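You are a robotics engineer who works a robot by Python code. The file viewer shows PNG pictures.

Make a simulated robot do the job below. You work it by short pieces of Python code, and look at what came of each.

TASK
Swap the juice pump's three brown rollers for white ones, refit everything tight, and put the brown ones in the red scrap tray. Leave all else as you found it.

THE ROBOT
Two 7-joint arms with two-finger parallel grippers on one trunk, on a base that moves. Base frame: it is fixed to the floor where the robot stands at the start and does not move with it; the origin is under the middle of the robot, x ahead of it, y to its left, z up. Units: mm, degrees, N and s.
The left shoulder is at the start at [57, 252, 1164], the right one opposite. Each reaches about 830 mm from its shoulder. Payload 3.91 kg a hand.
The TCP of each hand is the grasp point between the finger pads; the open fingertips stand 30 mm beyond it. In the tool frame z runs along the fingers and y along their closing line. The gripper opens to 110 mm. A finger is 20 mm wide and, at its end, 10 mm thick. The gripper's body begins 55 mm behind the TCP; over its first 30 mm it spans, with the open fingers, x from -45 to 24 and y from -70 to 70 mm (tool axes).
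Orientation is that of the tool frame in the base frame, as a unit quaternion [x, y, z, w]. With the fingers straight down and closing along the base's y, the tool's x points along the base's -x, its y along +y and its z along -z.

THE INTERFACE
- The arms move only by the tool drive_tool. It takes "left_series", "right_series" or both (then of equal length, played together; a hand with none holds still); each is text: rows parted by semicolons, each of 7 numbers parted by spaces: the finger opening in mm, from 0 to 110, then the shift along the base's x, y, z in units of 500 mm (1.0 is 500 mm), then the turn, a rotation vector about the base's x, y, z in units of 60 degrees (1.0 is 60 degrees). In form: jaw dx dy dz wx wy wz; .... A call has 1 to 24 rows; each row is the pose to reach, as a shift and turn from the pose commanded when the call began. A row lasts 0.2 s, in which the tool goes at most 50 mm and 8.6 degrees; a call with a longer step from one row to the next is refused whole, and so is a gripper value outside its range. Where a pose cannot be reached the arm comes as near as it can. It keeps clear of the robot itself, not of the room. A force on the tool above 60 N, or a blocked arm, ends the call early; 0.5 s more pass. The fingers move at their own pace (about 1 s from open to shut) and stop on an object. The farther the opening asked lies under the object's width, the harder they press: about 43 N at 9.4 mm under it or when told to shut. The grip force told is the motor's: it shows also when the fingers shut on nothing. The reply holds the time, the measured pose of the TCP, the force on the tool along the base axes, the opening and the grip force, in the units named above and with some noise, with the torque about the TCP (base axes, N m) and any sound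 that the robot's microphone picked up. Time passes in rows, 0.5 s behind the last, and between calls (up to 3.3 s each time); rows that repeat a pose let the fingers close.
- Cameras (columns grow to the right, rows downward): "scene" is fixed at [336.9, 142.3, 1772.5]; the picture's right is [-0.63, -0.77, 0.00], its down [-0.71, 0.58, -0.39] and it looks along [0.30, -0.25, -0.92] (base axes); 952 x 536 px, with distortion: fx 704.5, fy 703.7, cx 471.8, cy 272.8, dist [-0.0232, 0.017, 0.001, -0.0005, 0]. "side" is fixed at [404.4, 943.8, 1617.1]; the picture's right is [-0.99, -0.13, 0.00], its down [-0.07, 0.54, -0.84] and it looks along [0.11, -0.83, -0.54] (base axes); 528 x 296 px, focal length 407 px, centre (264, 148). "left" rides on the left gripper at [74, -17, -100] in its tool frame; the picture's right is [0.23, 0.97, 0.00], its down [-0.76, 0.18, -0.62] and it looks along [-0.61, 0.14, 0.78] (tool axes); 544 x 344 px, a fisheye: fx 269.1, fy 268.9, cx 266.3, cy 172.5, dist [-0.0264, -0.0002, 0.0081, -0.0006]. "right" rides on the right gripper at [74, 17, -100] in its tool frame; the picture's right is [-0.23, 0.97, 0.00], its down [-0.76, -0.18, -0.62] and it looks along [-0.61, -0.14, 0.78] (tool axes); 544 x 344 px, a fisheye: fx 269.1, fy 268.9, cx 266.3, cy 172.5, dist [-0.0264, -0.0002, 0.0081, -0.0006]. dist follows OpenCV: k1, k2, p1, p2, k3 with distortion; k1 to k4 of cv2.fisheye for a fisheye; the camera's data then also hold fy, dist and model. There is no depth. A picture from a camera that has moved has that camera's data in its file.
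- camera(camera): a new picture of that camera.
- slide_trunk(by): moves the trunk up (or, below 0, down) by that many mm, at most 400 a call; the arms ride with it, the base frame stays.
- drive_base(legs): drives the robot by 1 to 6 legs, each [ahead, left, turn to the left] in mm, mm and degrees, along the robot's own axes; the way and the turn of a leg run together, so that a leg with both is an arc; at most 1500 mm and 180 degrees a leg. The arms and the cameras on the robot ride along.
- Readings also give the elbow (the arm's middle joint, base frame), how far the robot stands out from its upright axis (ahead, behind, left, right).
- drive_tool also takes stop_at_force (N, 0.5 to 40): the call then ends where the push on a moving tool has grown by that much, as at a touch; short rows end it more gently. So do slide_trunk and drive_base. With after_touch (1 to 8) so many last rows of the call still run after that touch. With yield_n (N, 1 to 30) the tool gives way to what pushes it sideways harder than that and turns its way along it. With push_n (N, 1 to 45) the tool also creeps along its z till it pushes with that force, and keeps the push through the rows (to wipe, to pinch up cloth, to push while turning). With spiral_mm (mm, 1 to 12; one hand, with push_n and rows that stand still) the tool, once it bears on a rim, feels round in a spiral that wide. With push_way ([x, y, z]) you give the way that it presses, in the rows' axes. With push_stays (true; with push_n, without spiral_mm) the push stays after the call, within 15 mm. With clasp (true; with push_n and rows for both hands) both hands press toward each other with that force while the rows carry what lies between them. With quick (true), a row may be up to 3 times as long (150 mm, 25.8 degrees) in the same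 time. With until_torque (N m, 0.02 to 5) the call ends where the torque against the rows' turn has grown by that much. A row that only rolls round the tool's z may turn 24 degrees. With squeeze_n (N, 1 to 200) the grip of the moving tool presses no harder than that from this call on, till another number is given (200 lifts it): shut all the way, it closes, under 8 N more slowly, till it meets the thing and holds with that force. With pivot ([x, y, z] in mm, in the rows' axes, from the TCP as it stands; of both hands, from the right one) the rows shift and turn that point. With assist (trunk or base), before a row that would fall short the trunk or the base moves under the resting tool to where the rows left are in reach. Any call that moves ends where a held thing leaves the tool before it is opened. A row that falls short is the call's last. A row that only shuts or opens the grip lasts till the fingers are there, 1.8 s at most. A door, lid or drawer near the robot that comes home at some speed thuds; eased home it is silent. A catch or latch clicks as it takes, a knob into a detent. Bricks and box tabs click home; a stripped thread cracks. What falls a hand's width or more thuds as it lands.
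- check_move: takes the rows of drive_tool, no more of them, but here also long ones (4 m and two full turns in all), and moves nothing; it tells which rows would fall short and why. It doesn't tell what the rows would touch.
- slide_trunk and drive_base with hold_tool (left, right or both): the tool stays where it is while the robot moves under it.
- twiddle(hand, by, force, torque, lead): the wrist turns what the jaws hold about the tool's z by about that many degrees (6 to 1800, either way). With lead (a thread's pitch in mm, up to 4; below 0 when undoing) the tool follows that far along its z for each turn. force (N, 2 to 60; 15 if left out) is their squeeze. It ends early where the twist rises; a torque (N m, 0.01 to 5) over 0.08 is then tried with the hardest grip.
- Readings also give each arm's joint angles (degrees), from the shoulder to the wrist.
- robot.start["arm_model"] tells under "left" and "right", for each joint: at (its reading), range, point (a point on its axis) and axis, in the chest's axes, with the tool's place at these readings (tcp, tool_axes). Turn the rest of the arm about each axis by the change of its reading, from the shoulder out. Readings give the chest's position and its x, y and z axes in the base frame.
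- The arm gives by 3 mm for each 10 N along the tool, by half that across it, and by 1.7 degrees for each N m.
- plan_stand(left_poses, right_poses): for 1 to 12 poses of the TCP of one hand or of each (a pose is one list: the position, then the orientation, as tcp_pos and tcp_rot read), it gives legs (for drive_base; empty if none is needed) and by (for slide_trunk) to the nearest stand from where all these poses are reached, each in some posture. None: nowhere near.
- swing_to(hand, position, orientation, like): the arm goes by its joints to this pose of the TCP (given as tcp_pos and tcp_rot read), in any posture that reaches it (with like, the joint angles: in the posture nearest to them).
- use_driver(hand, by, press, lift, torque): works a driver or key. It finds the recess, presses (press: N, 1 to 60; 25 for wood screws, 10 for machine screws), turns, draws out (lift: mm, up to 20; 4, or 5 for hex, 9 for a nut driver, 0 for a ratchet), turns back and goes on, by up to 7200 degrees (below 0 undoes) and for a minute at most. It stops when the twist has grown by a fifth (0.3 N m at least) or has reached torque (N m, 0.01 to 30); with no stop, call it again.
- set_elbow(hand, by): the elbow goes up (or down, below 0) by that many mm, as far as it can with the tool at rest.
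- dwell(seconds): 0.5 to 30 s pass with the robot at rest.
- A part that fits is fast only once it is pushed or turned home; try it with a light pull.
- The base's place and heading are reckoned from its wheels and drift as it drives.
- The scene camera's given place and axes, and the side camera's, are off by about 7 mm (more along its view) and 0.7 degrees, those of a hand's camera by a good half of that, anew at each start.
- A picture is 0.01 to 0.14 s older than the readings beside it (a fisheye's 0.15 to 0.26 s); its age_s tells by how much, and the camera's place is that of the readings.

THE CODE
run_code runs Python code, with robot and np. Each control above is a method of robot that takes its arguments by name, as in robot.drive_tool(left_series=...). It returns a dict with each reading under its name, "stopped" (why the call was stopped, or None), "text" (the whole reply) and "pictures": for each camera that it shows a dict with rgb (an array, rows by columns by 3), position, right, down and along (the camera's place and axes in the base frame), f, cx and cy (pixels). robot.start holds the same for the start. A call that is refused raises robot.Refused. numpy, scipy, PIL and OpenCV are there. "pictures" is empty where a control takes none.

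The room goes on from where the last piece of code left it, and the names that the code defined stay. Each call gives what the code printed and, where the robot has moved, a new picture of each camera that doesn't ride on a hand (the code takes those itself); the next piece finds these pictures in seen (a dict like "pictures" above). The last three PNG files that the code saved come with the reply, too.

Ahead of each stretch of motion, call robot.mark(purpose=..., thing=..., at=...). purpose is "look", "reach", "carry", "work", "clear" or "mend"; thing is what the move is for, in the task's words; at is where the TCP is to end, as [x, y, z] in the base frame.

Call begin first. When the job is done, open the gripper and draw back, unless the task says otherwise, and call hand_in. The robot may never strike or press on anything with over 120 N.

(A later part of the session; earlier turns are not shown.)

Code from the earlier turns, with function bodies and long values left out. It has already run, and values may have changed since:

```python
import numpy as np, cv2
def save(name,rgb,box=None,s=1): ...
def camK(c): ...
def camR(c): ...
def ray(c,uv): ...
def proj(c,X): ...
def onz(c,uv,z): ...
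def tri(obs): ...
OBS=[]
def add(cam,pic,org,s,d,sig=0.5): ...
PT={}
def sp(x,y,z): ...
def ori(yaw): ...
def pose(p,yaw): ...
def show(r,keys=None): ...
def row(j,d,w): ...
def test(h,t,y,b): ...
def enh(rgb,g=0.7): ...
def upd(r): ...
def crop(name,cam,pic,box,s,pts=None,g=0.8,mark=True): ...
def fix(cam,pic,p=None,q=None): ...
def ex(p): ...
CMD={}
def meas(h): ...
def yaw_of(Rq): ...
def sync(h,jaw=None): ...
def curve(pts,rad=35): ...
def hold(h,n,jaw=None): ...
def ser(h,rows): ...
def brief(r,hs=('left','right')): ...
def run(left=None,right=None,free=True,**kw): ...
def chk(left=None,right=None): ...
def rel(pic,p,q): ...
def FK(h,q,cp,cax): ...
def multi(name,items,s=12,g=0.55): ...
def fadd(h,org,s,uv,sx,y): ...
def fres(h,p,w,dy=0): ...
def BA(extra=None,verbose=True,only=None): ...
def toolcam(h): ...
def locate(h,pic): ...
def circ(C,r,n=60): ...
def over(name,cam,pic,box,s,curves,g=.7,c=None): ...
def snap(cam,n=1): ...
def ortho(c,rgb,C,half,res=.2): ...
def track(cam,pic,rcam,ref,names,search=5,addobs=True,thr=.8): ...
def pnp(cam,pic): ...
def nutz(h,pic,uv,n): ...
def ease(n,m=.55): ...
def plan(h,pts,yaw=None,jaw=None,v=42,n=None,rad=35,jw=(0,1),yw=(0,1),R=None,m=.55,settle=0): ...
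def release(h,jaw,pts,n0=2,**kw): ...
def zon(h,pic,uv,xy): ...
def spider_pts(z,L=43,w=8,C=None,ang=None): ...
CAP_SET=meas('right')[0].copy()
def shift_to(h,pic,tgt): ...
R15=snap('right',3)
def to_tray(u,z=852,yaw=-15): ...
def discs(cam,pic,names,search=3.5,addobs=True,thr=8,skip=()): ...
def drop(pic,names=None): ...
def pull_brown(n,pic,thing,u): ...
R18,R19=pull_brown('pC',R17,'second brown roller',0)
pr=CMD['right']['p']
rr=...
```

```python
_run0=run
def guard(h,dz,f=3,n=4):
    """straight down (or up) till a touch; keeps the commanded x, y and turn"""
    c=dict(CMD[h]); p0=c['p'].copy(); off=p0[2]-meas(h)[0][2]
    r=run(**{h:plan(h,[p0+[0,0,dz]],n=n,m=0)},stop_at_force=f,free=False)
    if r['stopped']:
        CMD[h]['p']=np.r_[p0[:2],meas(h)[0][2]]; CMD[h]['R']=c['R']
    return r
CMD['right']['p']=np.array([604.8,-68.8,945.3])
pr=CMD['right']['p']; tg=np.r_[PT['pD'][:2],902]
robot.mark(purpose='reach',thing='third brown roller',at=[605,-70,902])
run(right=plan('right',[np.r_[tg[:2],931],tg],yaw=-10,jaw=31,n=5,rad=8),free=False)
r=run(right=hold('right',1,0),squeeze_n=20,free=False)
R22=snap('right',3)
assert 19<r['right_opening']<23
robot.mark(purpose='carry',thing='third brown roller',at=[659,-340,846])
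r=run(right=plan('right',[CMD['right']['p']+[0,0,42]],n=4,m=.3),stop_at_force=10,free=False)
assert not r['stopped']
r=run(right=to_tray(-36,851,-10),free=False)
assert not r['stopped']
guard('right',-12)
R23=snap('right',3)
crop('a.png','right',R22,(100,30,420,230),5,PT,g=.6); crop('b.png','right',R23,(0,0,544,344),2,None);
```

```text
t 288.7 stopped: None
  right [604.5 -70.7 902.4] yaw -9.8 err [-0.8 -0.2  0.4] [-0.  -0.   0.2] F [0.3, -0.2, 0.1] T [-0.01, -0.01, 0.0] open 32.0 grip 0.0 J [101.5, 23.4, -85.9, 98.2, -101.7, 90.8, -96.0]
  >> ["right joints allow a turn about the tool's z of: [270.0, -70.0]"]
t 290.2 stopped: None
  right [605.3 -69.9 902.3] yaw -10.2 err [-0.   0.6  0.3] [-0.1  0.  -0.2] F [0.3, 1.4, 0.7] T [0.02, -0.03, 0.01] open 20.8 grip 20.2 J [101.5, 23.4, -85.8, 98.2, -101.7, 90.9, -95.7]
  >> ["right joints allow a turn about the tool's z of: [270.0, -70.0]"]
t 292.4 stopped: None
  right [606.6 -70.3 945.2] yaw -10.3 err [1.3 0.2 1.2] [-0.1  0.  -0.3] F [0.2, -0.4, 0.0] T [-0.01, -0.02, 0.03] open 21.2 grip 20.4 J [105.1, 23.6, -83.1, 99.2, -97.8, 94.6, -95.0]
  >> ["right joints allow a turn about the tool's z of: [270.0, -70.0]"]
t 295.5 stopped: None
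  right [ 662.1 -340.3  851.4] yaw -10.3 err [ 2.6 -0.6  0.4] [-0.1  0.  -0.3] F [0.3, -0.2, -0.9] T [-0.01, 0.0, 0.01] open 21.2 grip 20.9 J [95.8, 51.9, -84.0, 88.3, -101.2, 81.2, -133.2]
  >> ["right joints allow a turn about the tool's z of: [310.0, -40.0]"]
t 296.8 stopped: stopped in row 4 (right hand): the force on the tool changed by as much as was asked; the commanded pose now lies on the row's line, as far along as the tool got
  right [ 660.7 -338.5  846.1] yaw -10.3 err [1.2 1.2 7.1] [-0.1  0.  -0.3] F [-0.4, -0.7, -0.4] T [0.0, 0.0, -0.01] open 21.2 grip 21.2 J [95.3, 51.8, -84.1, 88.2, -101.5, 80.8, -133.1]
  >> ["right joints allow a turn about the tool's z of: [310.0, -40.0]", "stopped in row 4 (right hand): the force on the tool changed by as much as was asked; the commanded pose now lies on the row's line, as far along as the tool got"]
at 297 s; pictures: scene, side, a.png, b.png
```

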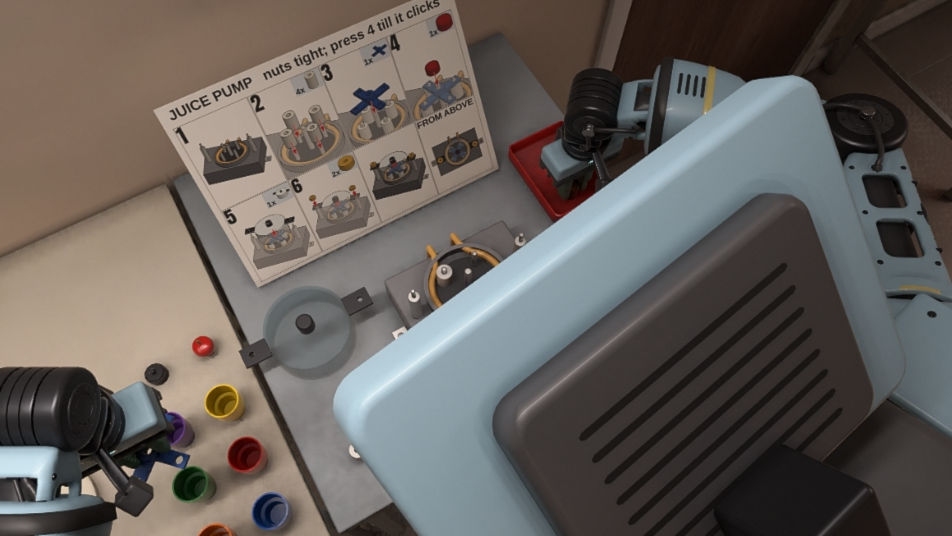

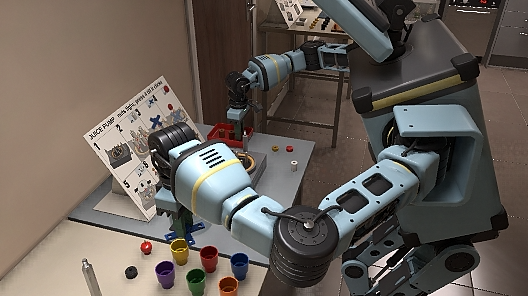

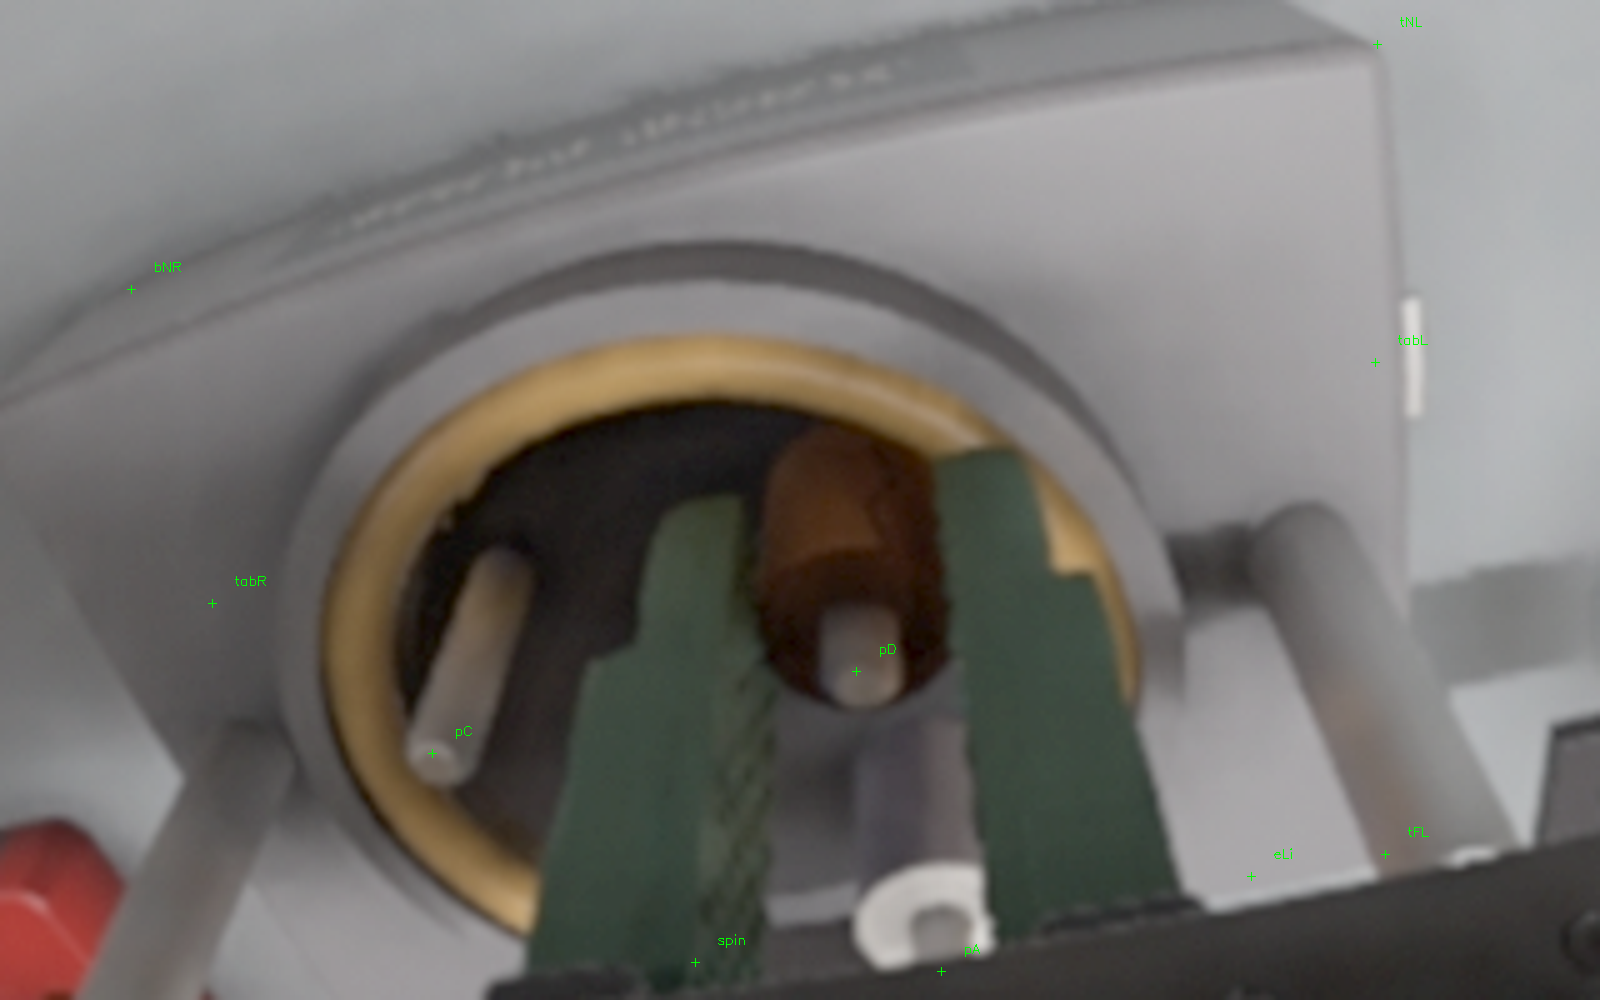

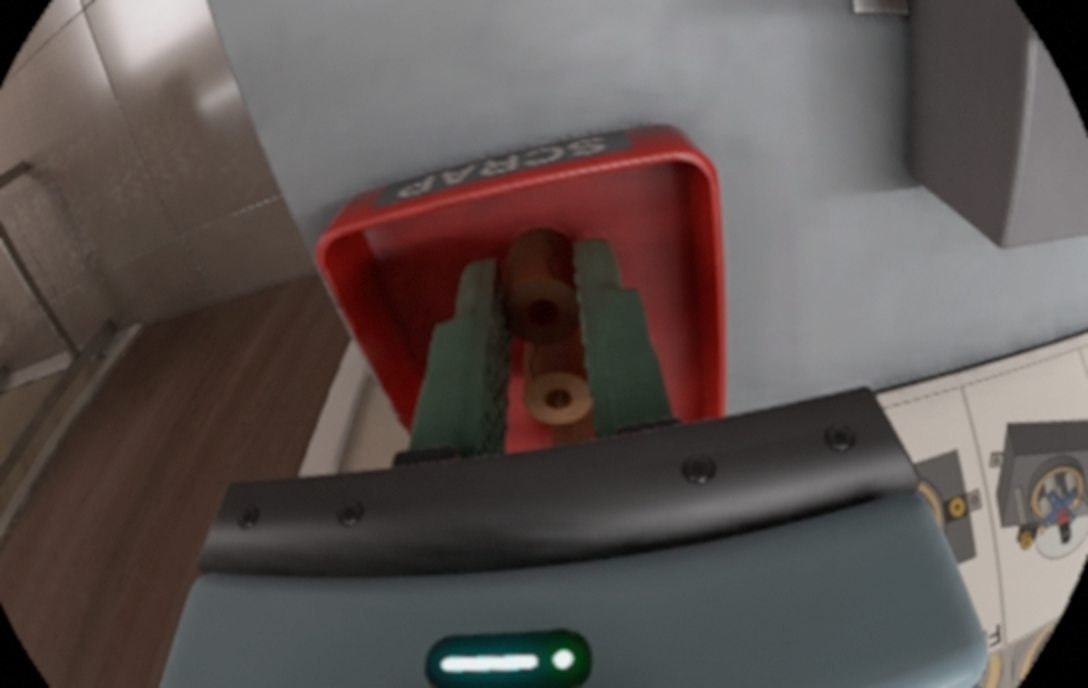

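```python
pr=CMD['right']['p']
rr=release('right',34,[np.r_[pr[:2],930],np.r_[PT['W1'][:2],945],np.r_[PT['W1'][:2],880]],yaw=-55,yw=(.15,.9),rad=45,v=44,settle=2)
if chk(right=rr):
    robot.mark(purpose='reach',thing='first white roller',at=[446,-178,842])
    run(right=rr,free=False)
    R24=snap('right',4)
    crop('a.png','right',R24,(0,0,544,344),3,PT)
```

```text
check: every row is in reach
t 300.3 stopped: None
  right [ 443.6 -178.2  880.3] yaw -54.8 err [-2.2 -0.2  0.3] [0.  0.  0.2] F [0.5, 0.3, 0.7] T [-0.01, -0.01, -0.01] open 34.1 grip 0.1 J [91.3, 49.1, -87.1, 137.8, -110.6, 91.3, -37.2]
  >> ["right joints allow a turn about the tool's z of: [220.0, -140.0]"]
at 301 s; pictures: scene, side, a.png
```

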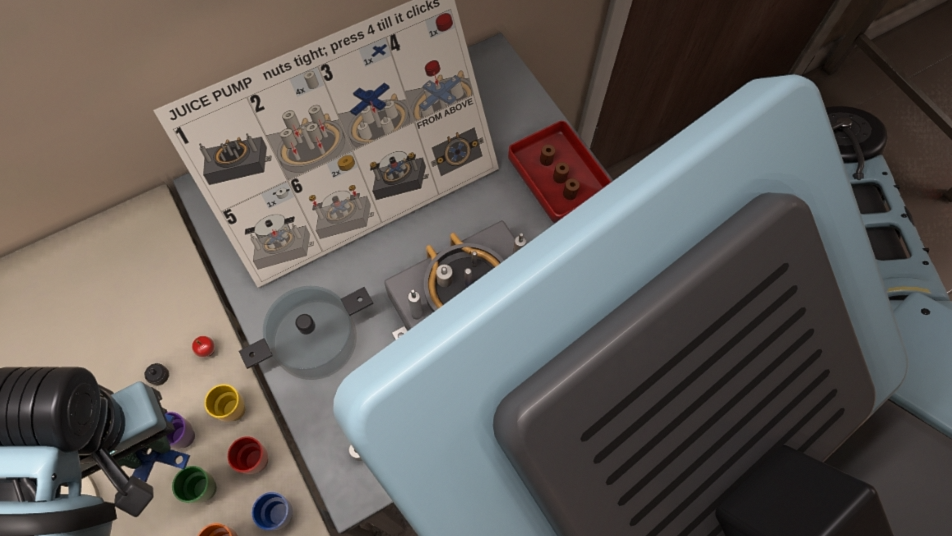

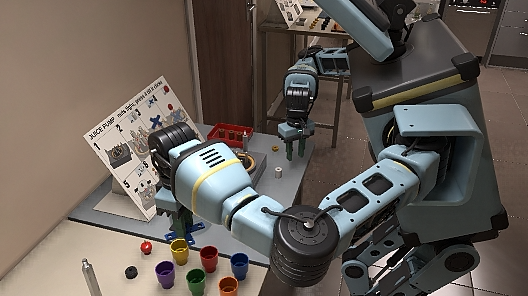

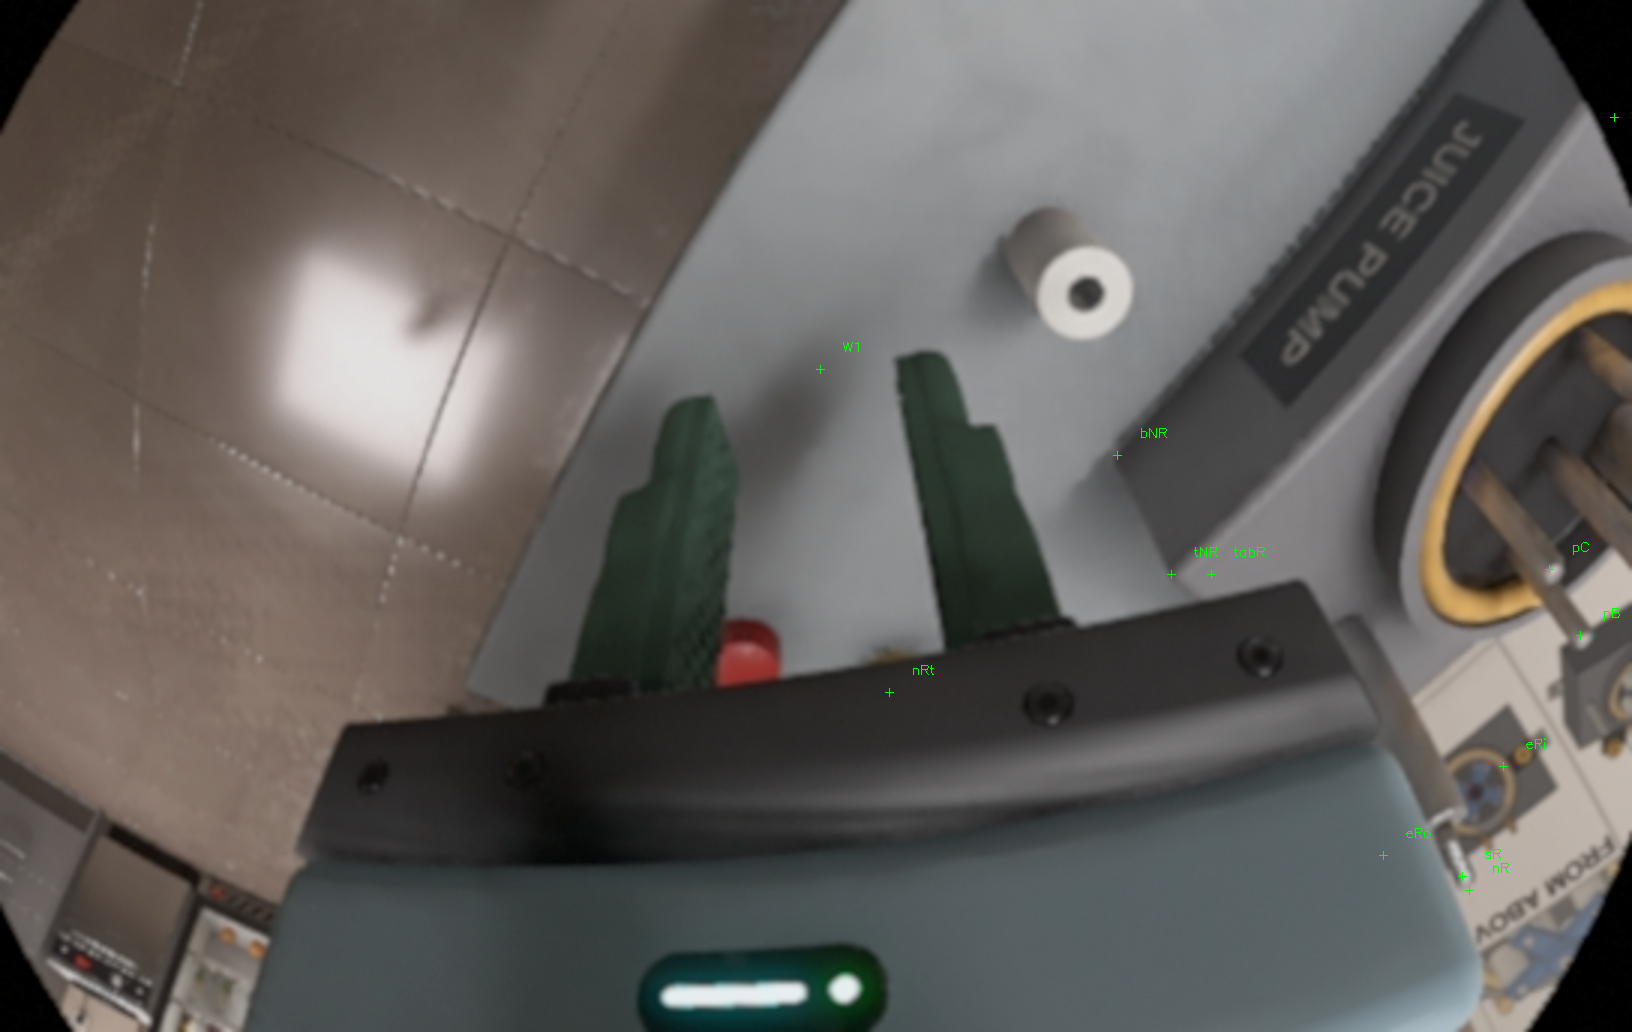

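```python
add('right',R24,(0,0),3,dict(pC=(1553,571),pB=(1582,637),tNR=(1174,577)),.8)
p,Rq=pnp('right',R24)
W1n=onz(fix('right',R24),(1086/3-.5,294/3-.5),828); print('W1 now',W1n,'from',PT['W1'])
D2=snap('side',6); S2=snap('scene',4); L22=snap('left',4)
Dc=fix('side',D2)
PTS={n:PT[n] for n in('W1','W2','W3','nLt','nRt')}; PTS['W1n']=W1n; PTS['cap']=np.r_[CAP_SET[:2],813]
crop('a.png','side',D2,(150,110,330,260),7,PTS)
over('b.png','right',R24,(300,50,420,140),10,[circ(W1n,11),circ(W1n-[0,0,28],11)])
crop('c.png','left',L22,(0,0,544,344),3,PTS);
```

```text
pnp n=3 tool [ 443.3 -178.   879.1] yaw -54.90 [ 0.0017  0.0006 -1.    ] rms 0.2 reading [ 443.6 -178.2  880.3]
W1 now [ 490.57329897 -137.66709002  828.        ] from [ 445.81651318 -178.03874958  827.98137221]
at 301 s; pictures: a.png, b.png, c.png
```

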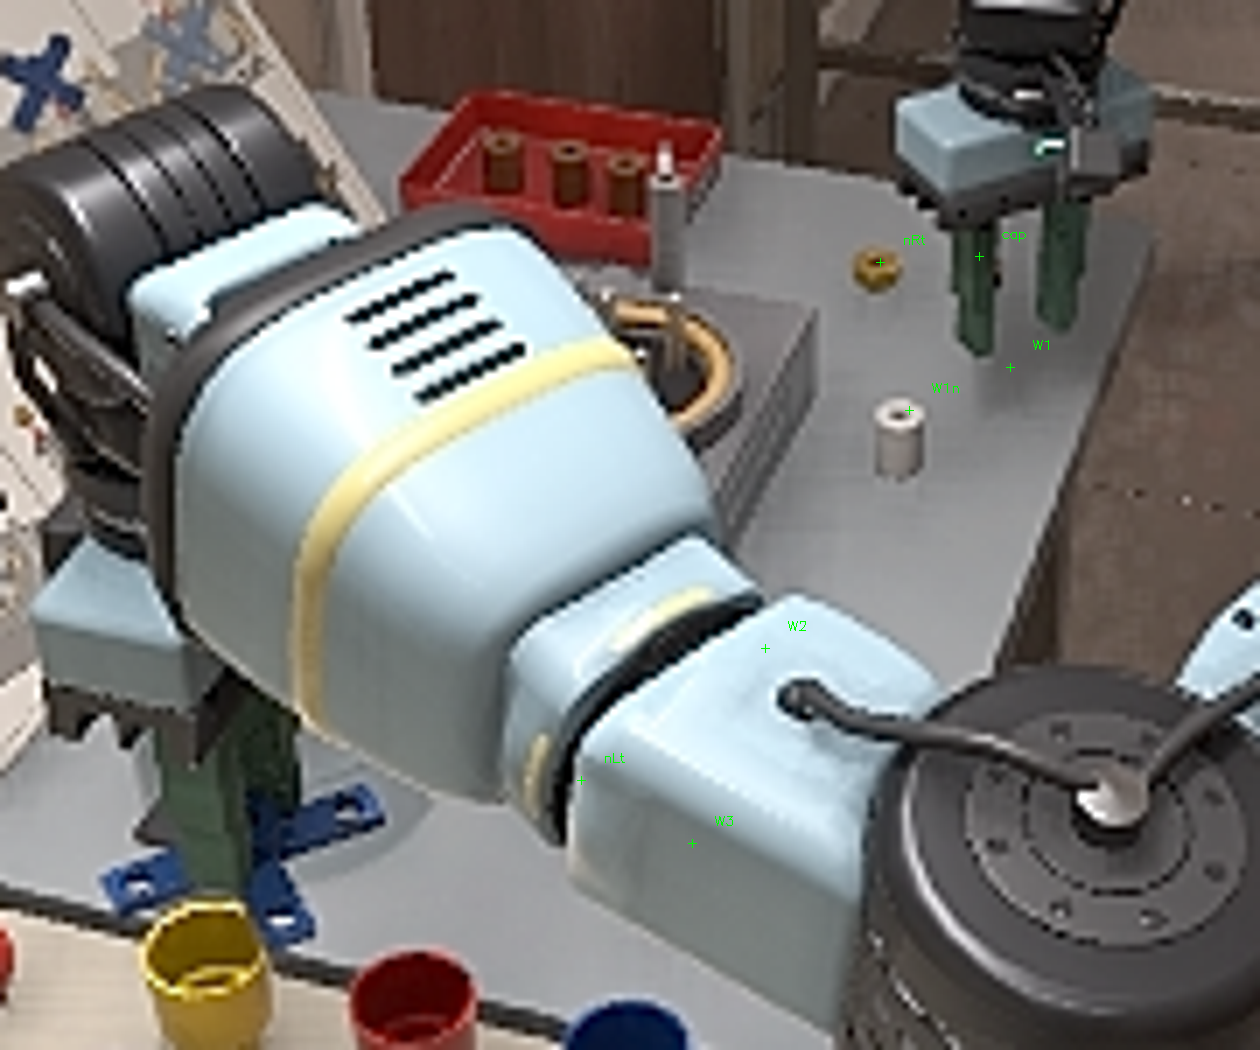

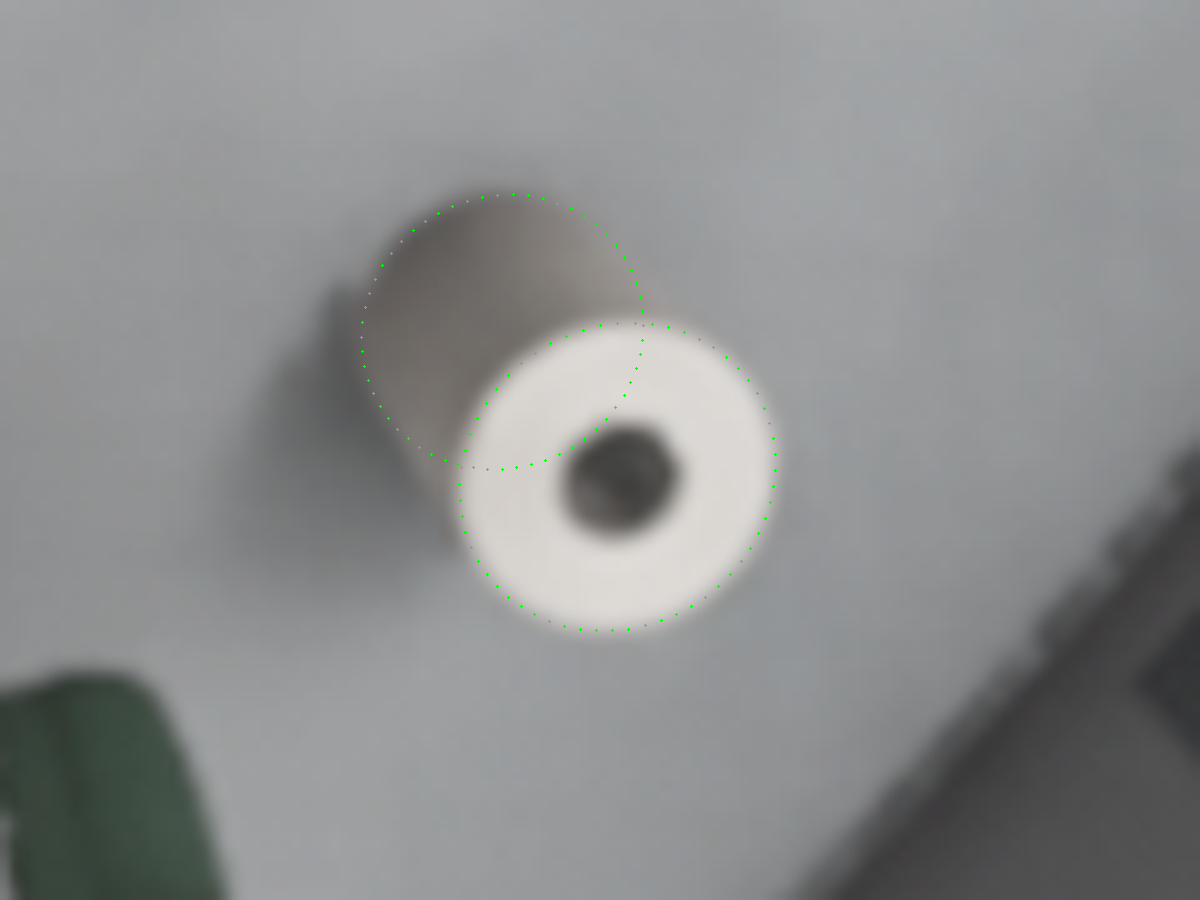

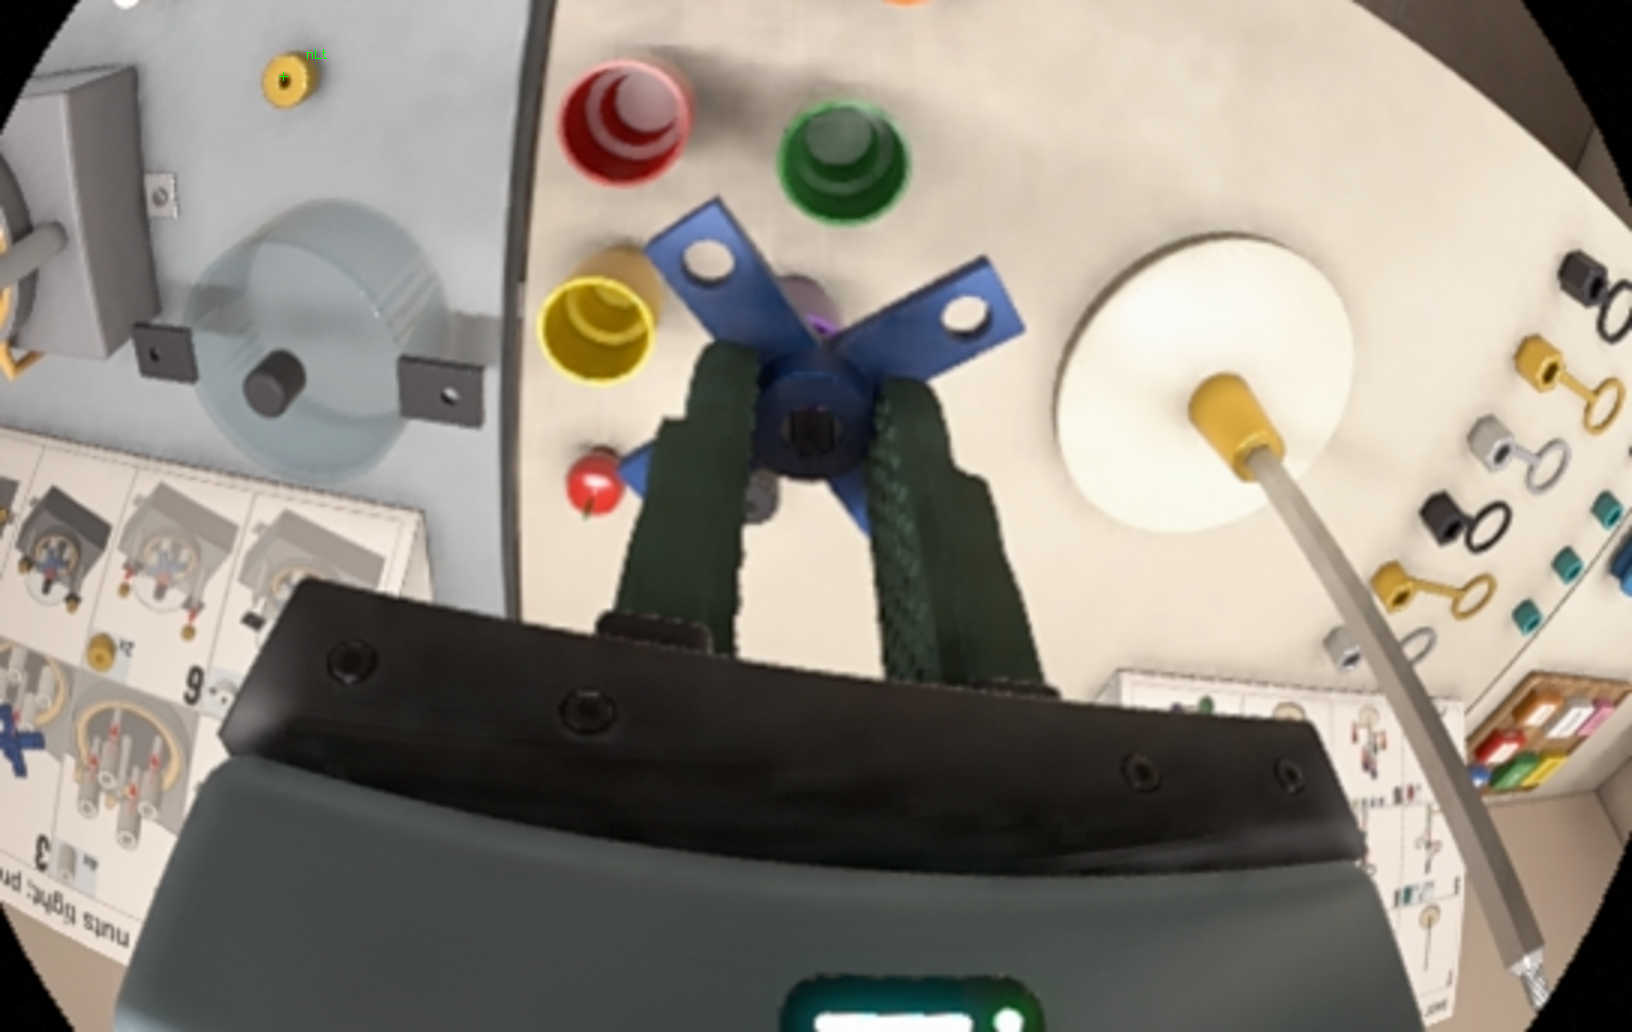

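```python
OBS[:]=[o for o in OBS if o[2]!='W1']
w=onz(Dc,(150+898/7-.5,110+415/7-.5),828); print(w)
tg=np.array([494.5,-134.5,872])
robot.mark(purpose='reach',thing='first white roller',at=[494,-135,842])
run(right=plan('right',[tg],jaw=40,n=4,settle=2),free=False)
R25=snap('right',4)
def whitetop(cam,pic,guess,z,r=11,search=14):
    c=fix(cam,pic); g=cv2.cvtColor(pic['rgb'],cv2.COLOR_RGB2GRAY).astype(np.float32); C=np.r_[guess[:2],z]
    I=ortho(c,g,C,r+2+search); k=np.arange(-r-2,r+2.01,.2); rr=np.hypot(*np.meshgrid(k,k))
    a=((rr>4.4)&(rr<r-.3))*1.; b=((rr<3.7)|((rr>r+.3)&(rr<r+2)))*1.
    m=cv2.matchTemplate(I,(a/a.sum()-b/b.sum()).astype(np.float32),cv2.TM_CCORR); _,sc,_,loc=cv2.minMaxLoc(m)
    d=(np.array(loc)-(m.shape[0]-1)/2)*.2; print('white',(C[:2]+d).round(1),'score',round(sc)); return np.r_[C[:2]+d,z]
W1n=whitetop('right',R25,tg,828); p,Rq=locate('right',R25); print(p,W1n-p)
over('a.png','right',R25,(120,20,440,240),4,[circ(W1n,11),circ(W1n-[0,0,28],11)]);
```

```text
[ 495.74724113 -133.15759207  828.        ]
t 301.8 stopped: None
  right [ 495.3 -134.7  871.6] yaw -54.9 err [ 0.8 -0.2 -0.4] [-0.   0.2  0.1] F [0.4, 0.5, 0.5] T [0.01, 0.02, -0.01] open 40.0 grip 0.1 J [92.4, 39.0, -86.1, 125.0, -109.2, 91.6, -39.8]
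  >> ["right joints allow a turn about the tool's z of: [220.0, -130.0]"]
white [ 501.5 -128.1] score 50
[ 494.5437139  -135.08211571  871.58864542] [  6.9562861    6.98211571 -43.58864542]
at 302 s; pictures: scene, side, a.png
```

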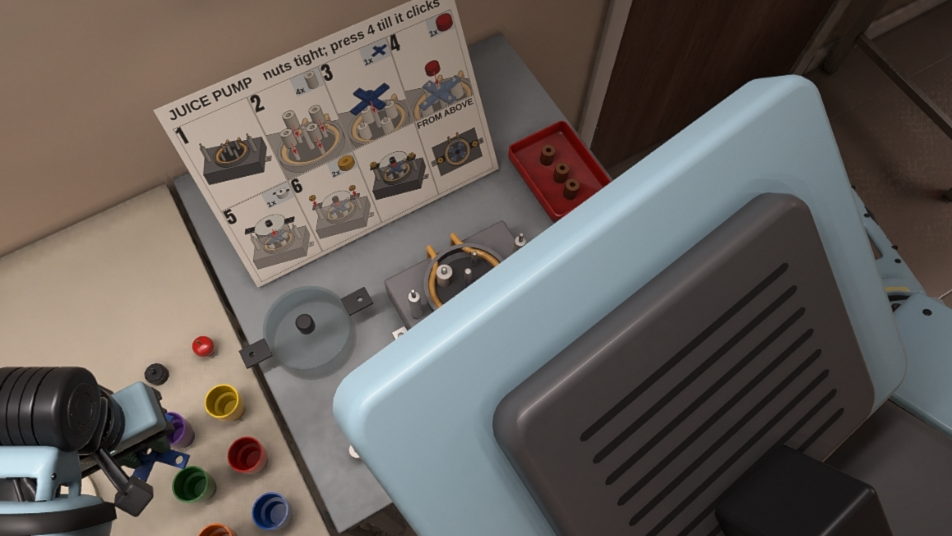

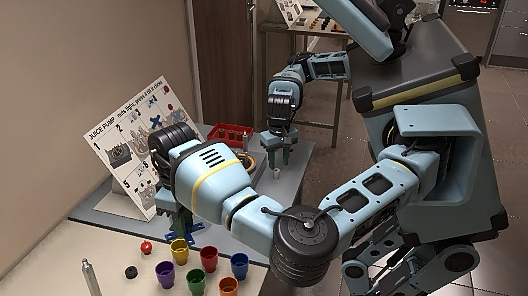

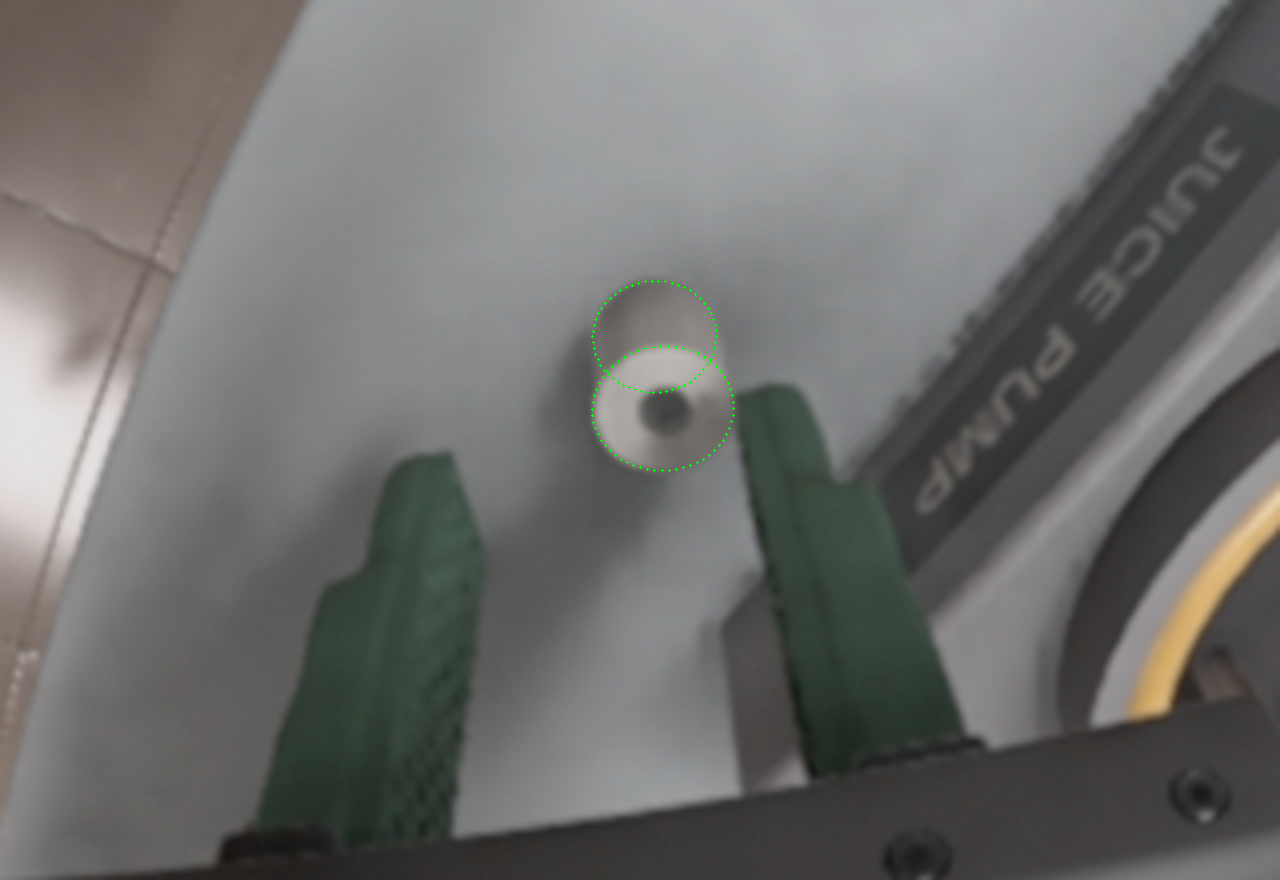

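```python
D3=snap('side',4)
crop('a.png','side',D3,(255,150,300,195),16,{'W1':W1n})
pr=CMD['right']['p']; tg=np.r_[W1n[:2],843]
robot.mark(purpose='reach',thing='first white roller',at=[501,-128,843])
run(right=plan('right',[np.r_[tg[:2],864],tg],jaw=34,n=5,rad=6,jw=(.4,1),settle=1),free=False)
R26=snap('right',4)
W1m=whitetop('right',R26,W1n,828); p,Rq=locate('right',R26); print(p,W1m-p,Rq.inv().apply(W1m-p))
over('b.png','right',R26,(120,20,440,240),4,[circ(W1m,11),circ(W1m-[0,0,28],11)]);
```

```text
t 303.4 stopped: None
  right [ 500.5 -127.2  844. ] yaw -55.0 err [-1.   0.9  1. ] [-0.2  0.1 -0. ] F [-0.7, -0.4, 0.2] T [0.0, -0.01, 0.02] open 34.0 grip 0.0 J [90.0, 37.0, -87.9, 121.1, -112.6, 89.4, -41.0]
  >> ["right joints allow a turn about the tool's z of: [230.0, -140.0]"]
white [ 500.5 -127.3] score 47
[ 501.33026822 -126.51746753  843.78823465] [ -0.83026822  -0.78253247 -15.78823465] [-0.1726095  -1.07491098 15.79192288]
at 303 s; pictures: scene, side, a.png, b.png
```

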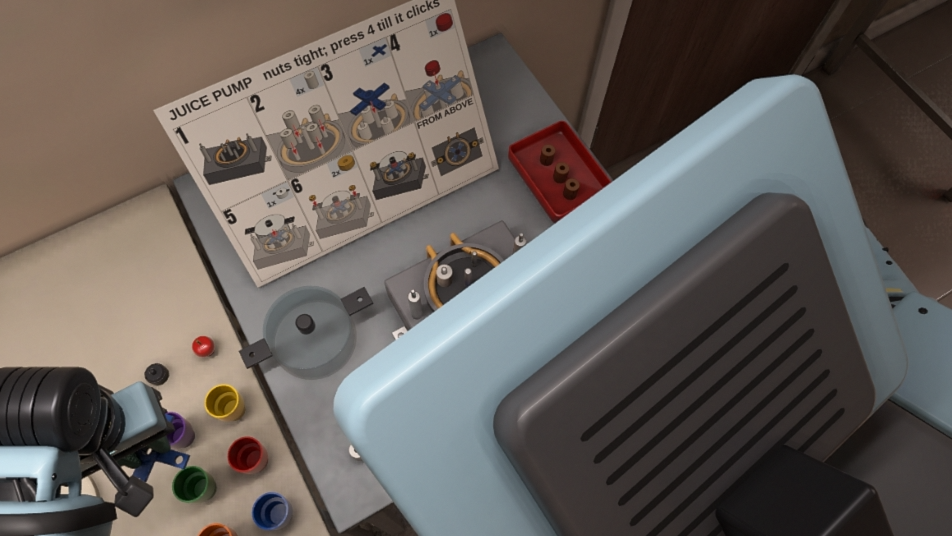

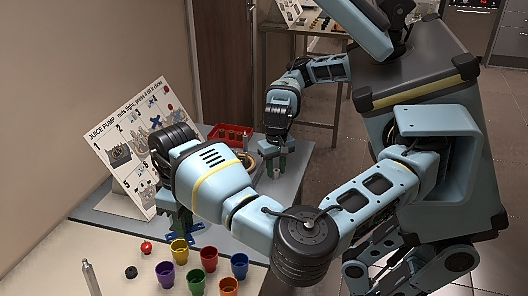

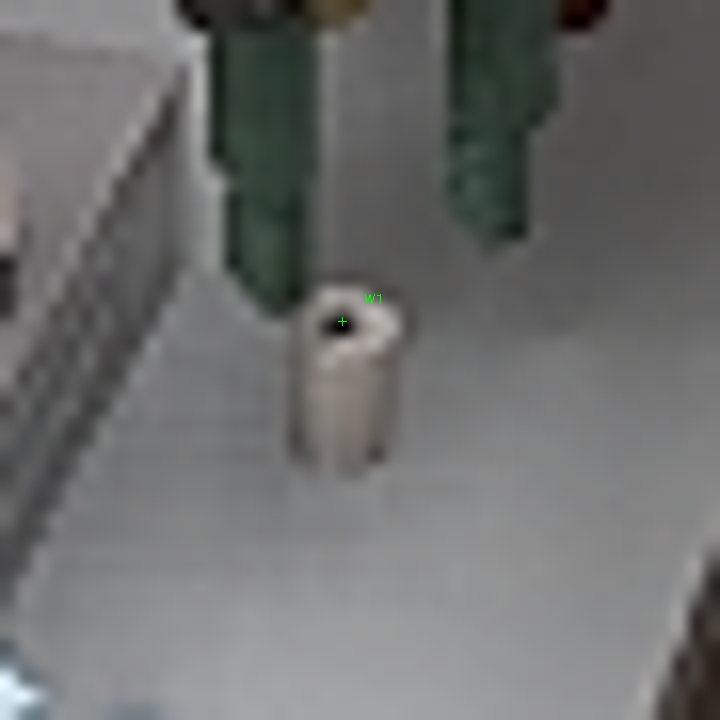

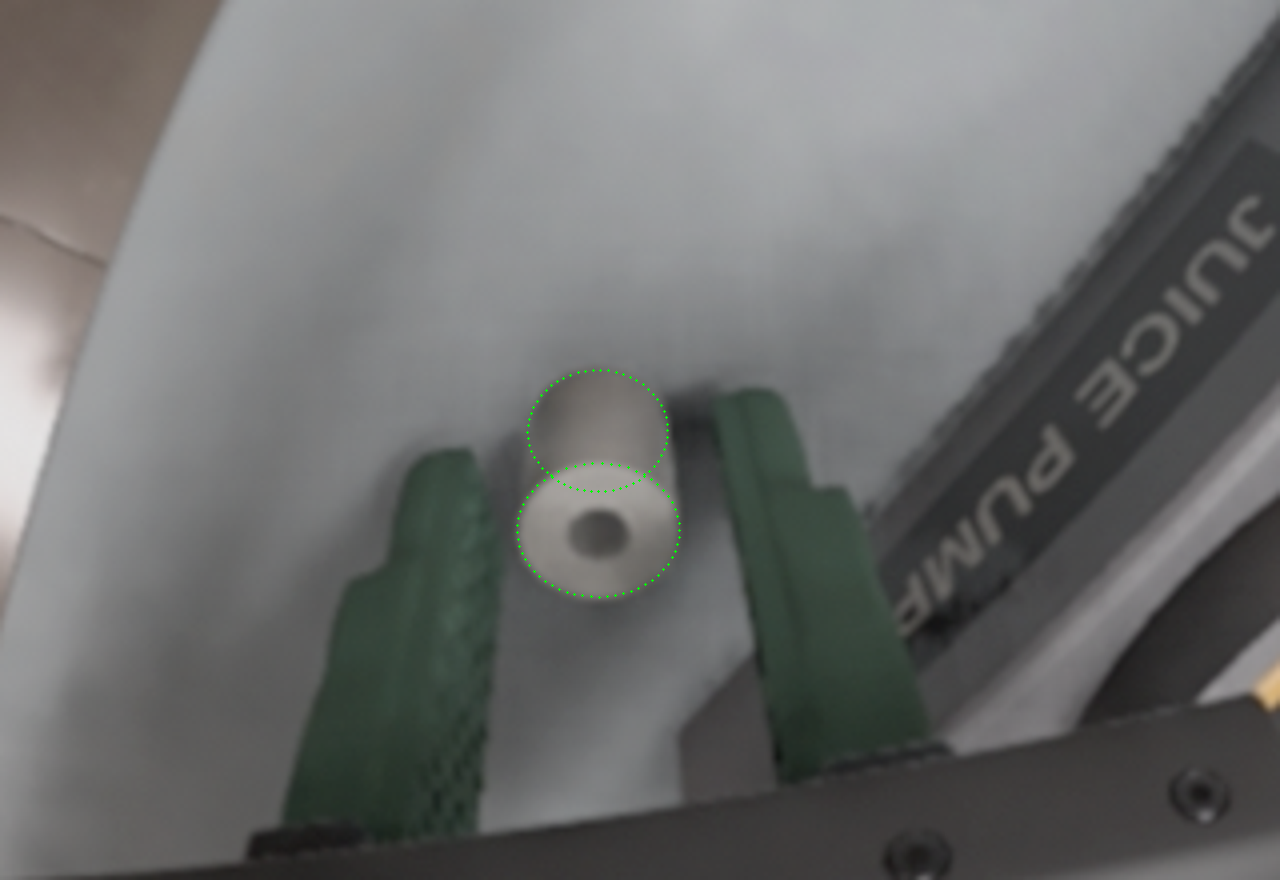

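```python
r=run(right=hold('right',1,0),squeeze_n=25,free=False)
assert 19<r['right_opening']<23
R27=snap('right',3)
pr=CMD['right']['p']; tg=np.r_[PT['pB'][:2],949]
rr=plan('right',[np.r_[pr[:2],990],np.r_[tg[:2],990],tg],rad=40,v=40,settle=2)
if chk(right=rr):
    robot.mark(purpose='carry',thing='first white roller',at=[644,-126,904])
    run(right=rr,free=False)
    R28=snap('right',4)
    discs('right',R28,['pA','pC','pD','spin'],thr=35)
    def inhand(h,pic,zt,r=11,search=4):
        m=toolcam(h); g=cv2.cvtColor(pic['rgb'],cv2.COLOR_RGB2GRAY).astype(np.float32); C=np.array([0,0,zt])
        I=ortho(m,g,C,r+2+search); k=np.arange(-r-2,r+2.01,.2); X,Y=np.meshgrid(k,k); rr=np.hypot(X,Y)
        a=((rr>4.4)&(rr<7))*1.; b=(rr<3.8)*1.
        mm=cv2.matchTemplate(I,(a/a.sum()-b/b.sum()).astype(np.float32),cv2.TM_CCORR); _,sc,_,loc=cv2.minMaxLoc(mm)
        d=(np.array(loc)-(mm.shape[0]-1)/2)*.2; print('in hand',d.round(1),round(sc)); return np.r_[d,zt]
    ih=inhand('right',R28,15.8)
    p,Rq=pnp('right',R28); bot=p+Rq.apply(ih+[0,0,28]); print('bottom',bot.round(1),'pin',PT['pB'].round(1),'cmd',CMD['right']['p'])
    crop('a.png','right',R28,(160,0,400,200),6,PT)
    over('b.png','right',R28,(220,90,320,190),9,[circ(ih,11),circ(ih,4),circ(ih+[0,0,28],11)],c=toolcam('right'))
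```

```text
t 304.5 stopped: None
  right [ 500.5 -127.2  843.9] yaw -55.0 err [-1.   0.9  0.9] [-0.2  0.1 -0. ] F [0.3, 0.1, 0.9] T [0.02, -0.01, -0.01] open 19.6 grip 25.2 J [90.0, 37.0, -87.9, 121.1, -112.7, 89.4, -41.0]
  >> ["right joints allow a turn about the tool's z of: [230.0, -140.0]"]
check: every row is in reach
t 307.0 stopped: None
  right [ 643.2 -127.1  949.7] yaw -55.0 err [-1.1 -1.3  0.7] [-0.2  0.1 -0. ] F [0.6, 0.7, -0.5] T [0.01, 0.01, 0.02] open 19.6 grip 24.6 J [104.2, 29.2, -80.1, 94.5, -98.3, 95.8, -60.8]
  >> ["right joints allow a turn about the tool's z of: [240.0, -110.0]"]
discs {'pA': ([0.2, -0.4], 81, np.True_), 'pC': ([0.8, -0.2], 76, np.True_), 'pD': ([0.8, -0.6], 114, np.True_), 'spin': ([0.2, -0.8], 76, np.True_)}
in hand [-0.6 -0.2] 47
pnp n=4 tool [ 643.7 -126.2  950.7] yaw -55.05 [-0.0028 -0.0029 -1.    ] rms 0.36 reading [ 643.2 -127.1  949.7]
bottom [ 643.7 -126.9  906.9] pin [ 644.3 -125.8  897.2] cmd [ 644.33388018 -125.7637809   949.        ]
at 307 s; pictures: scene, side, a.png, b.png
```

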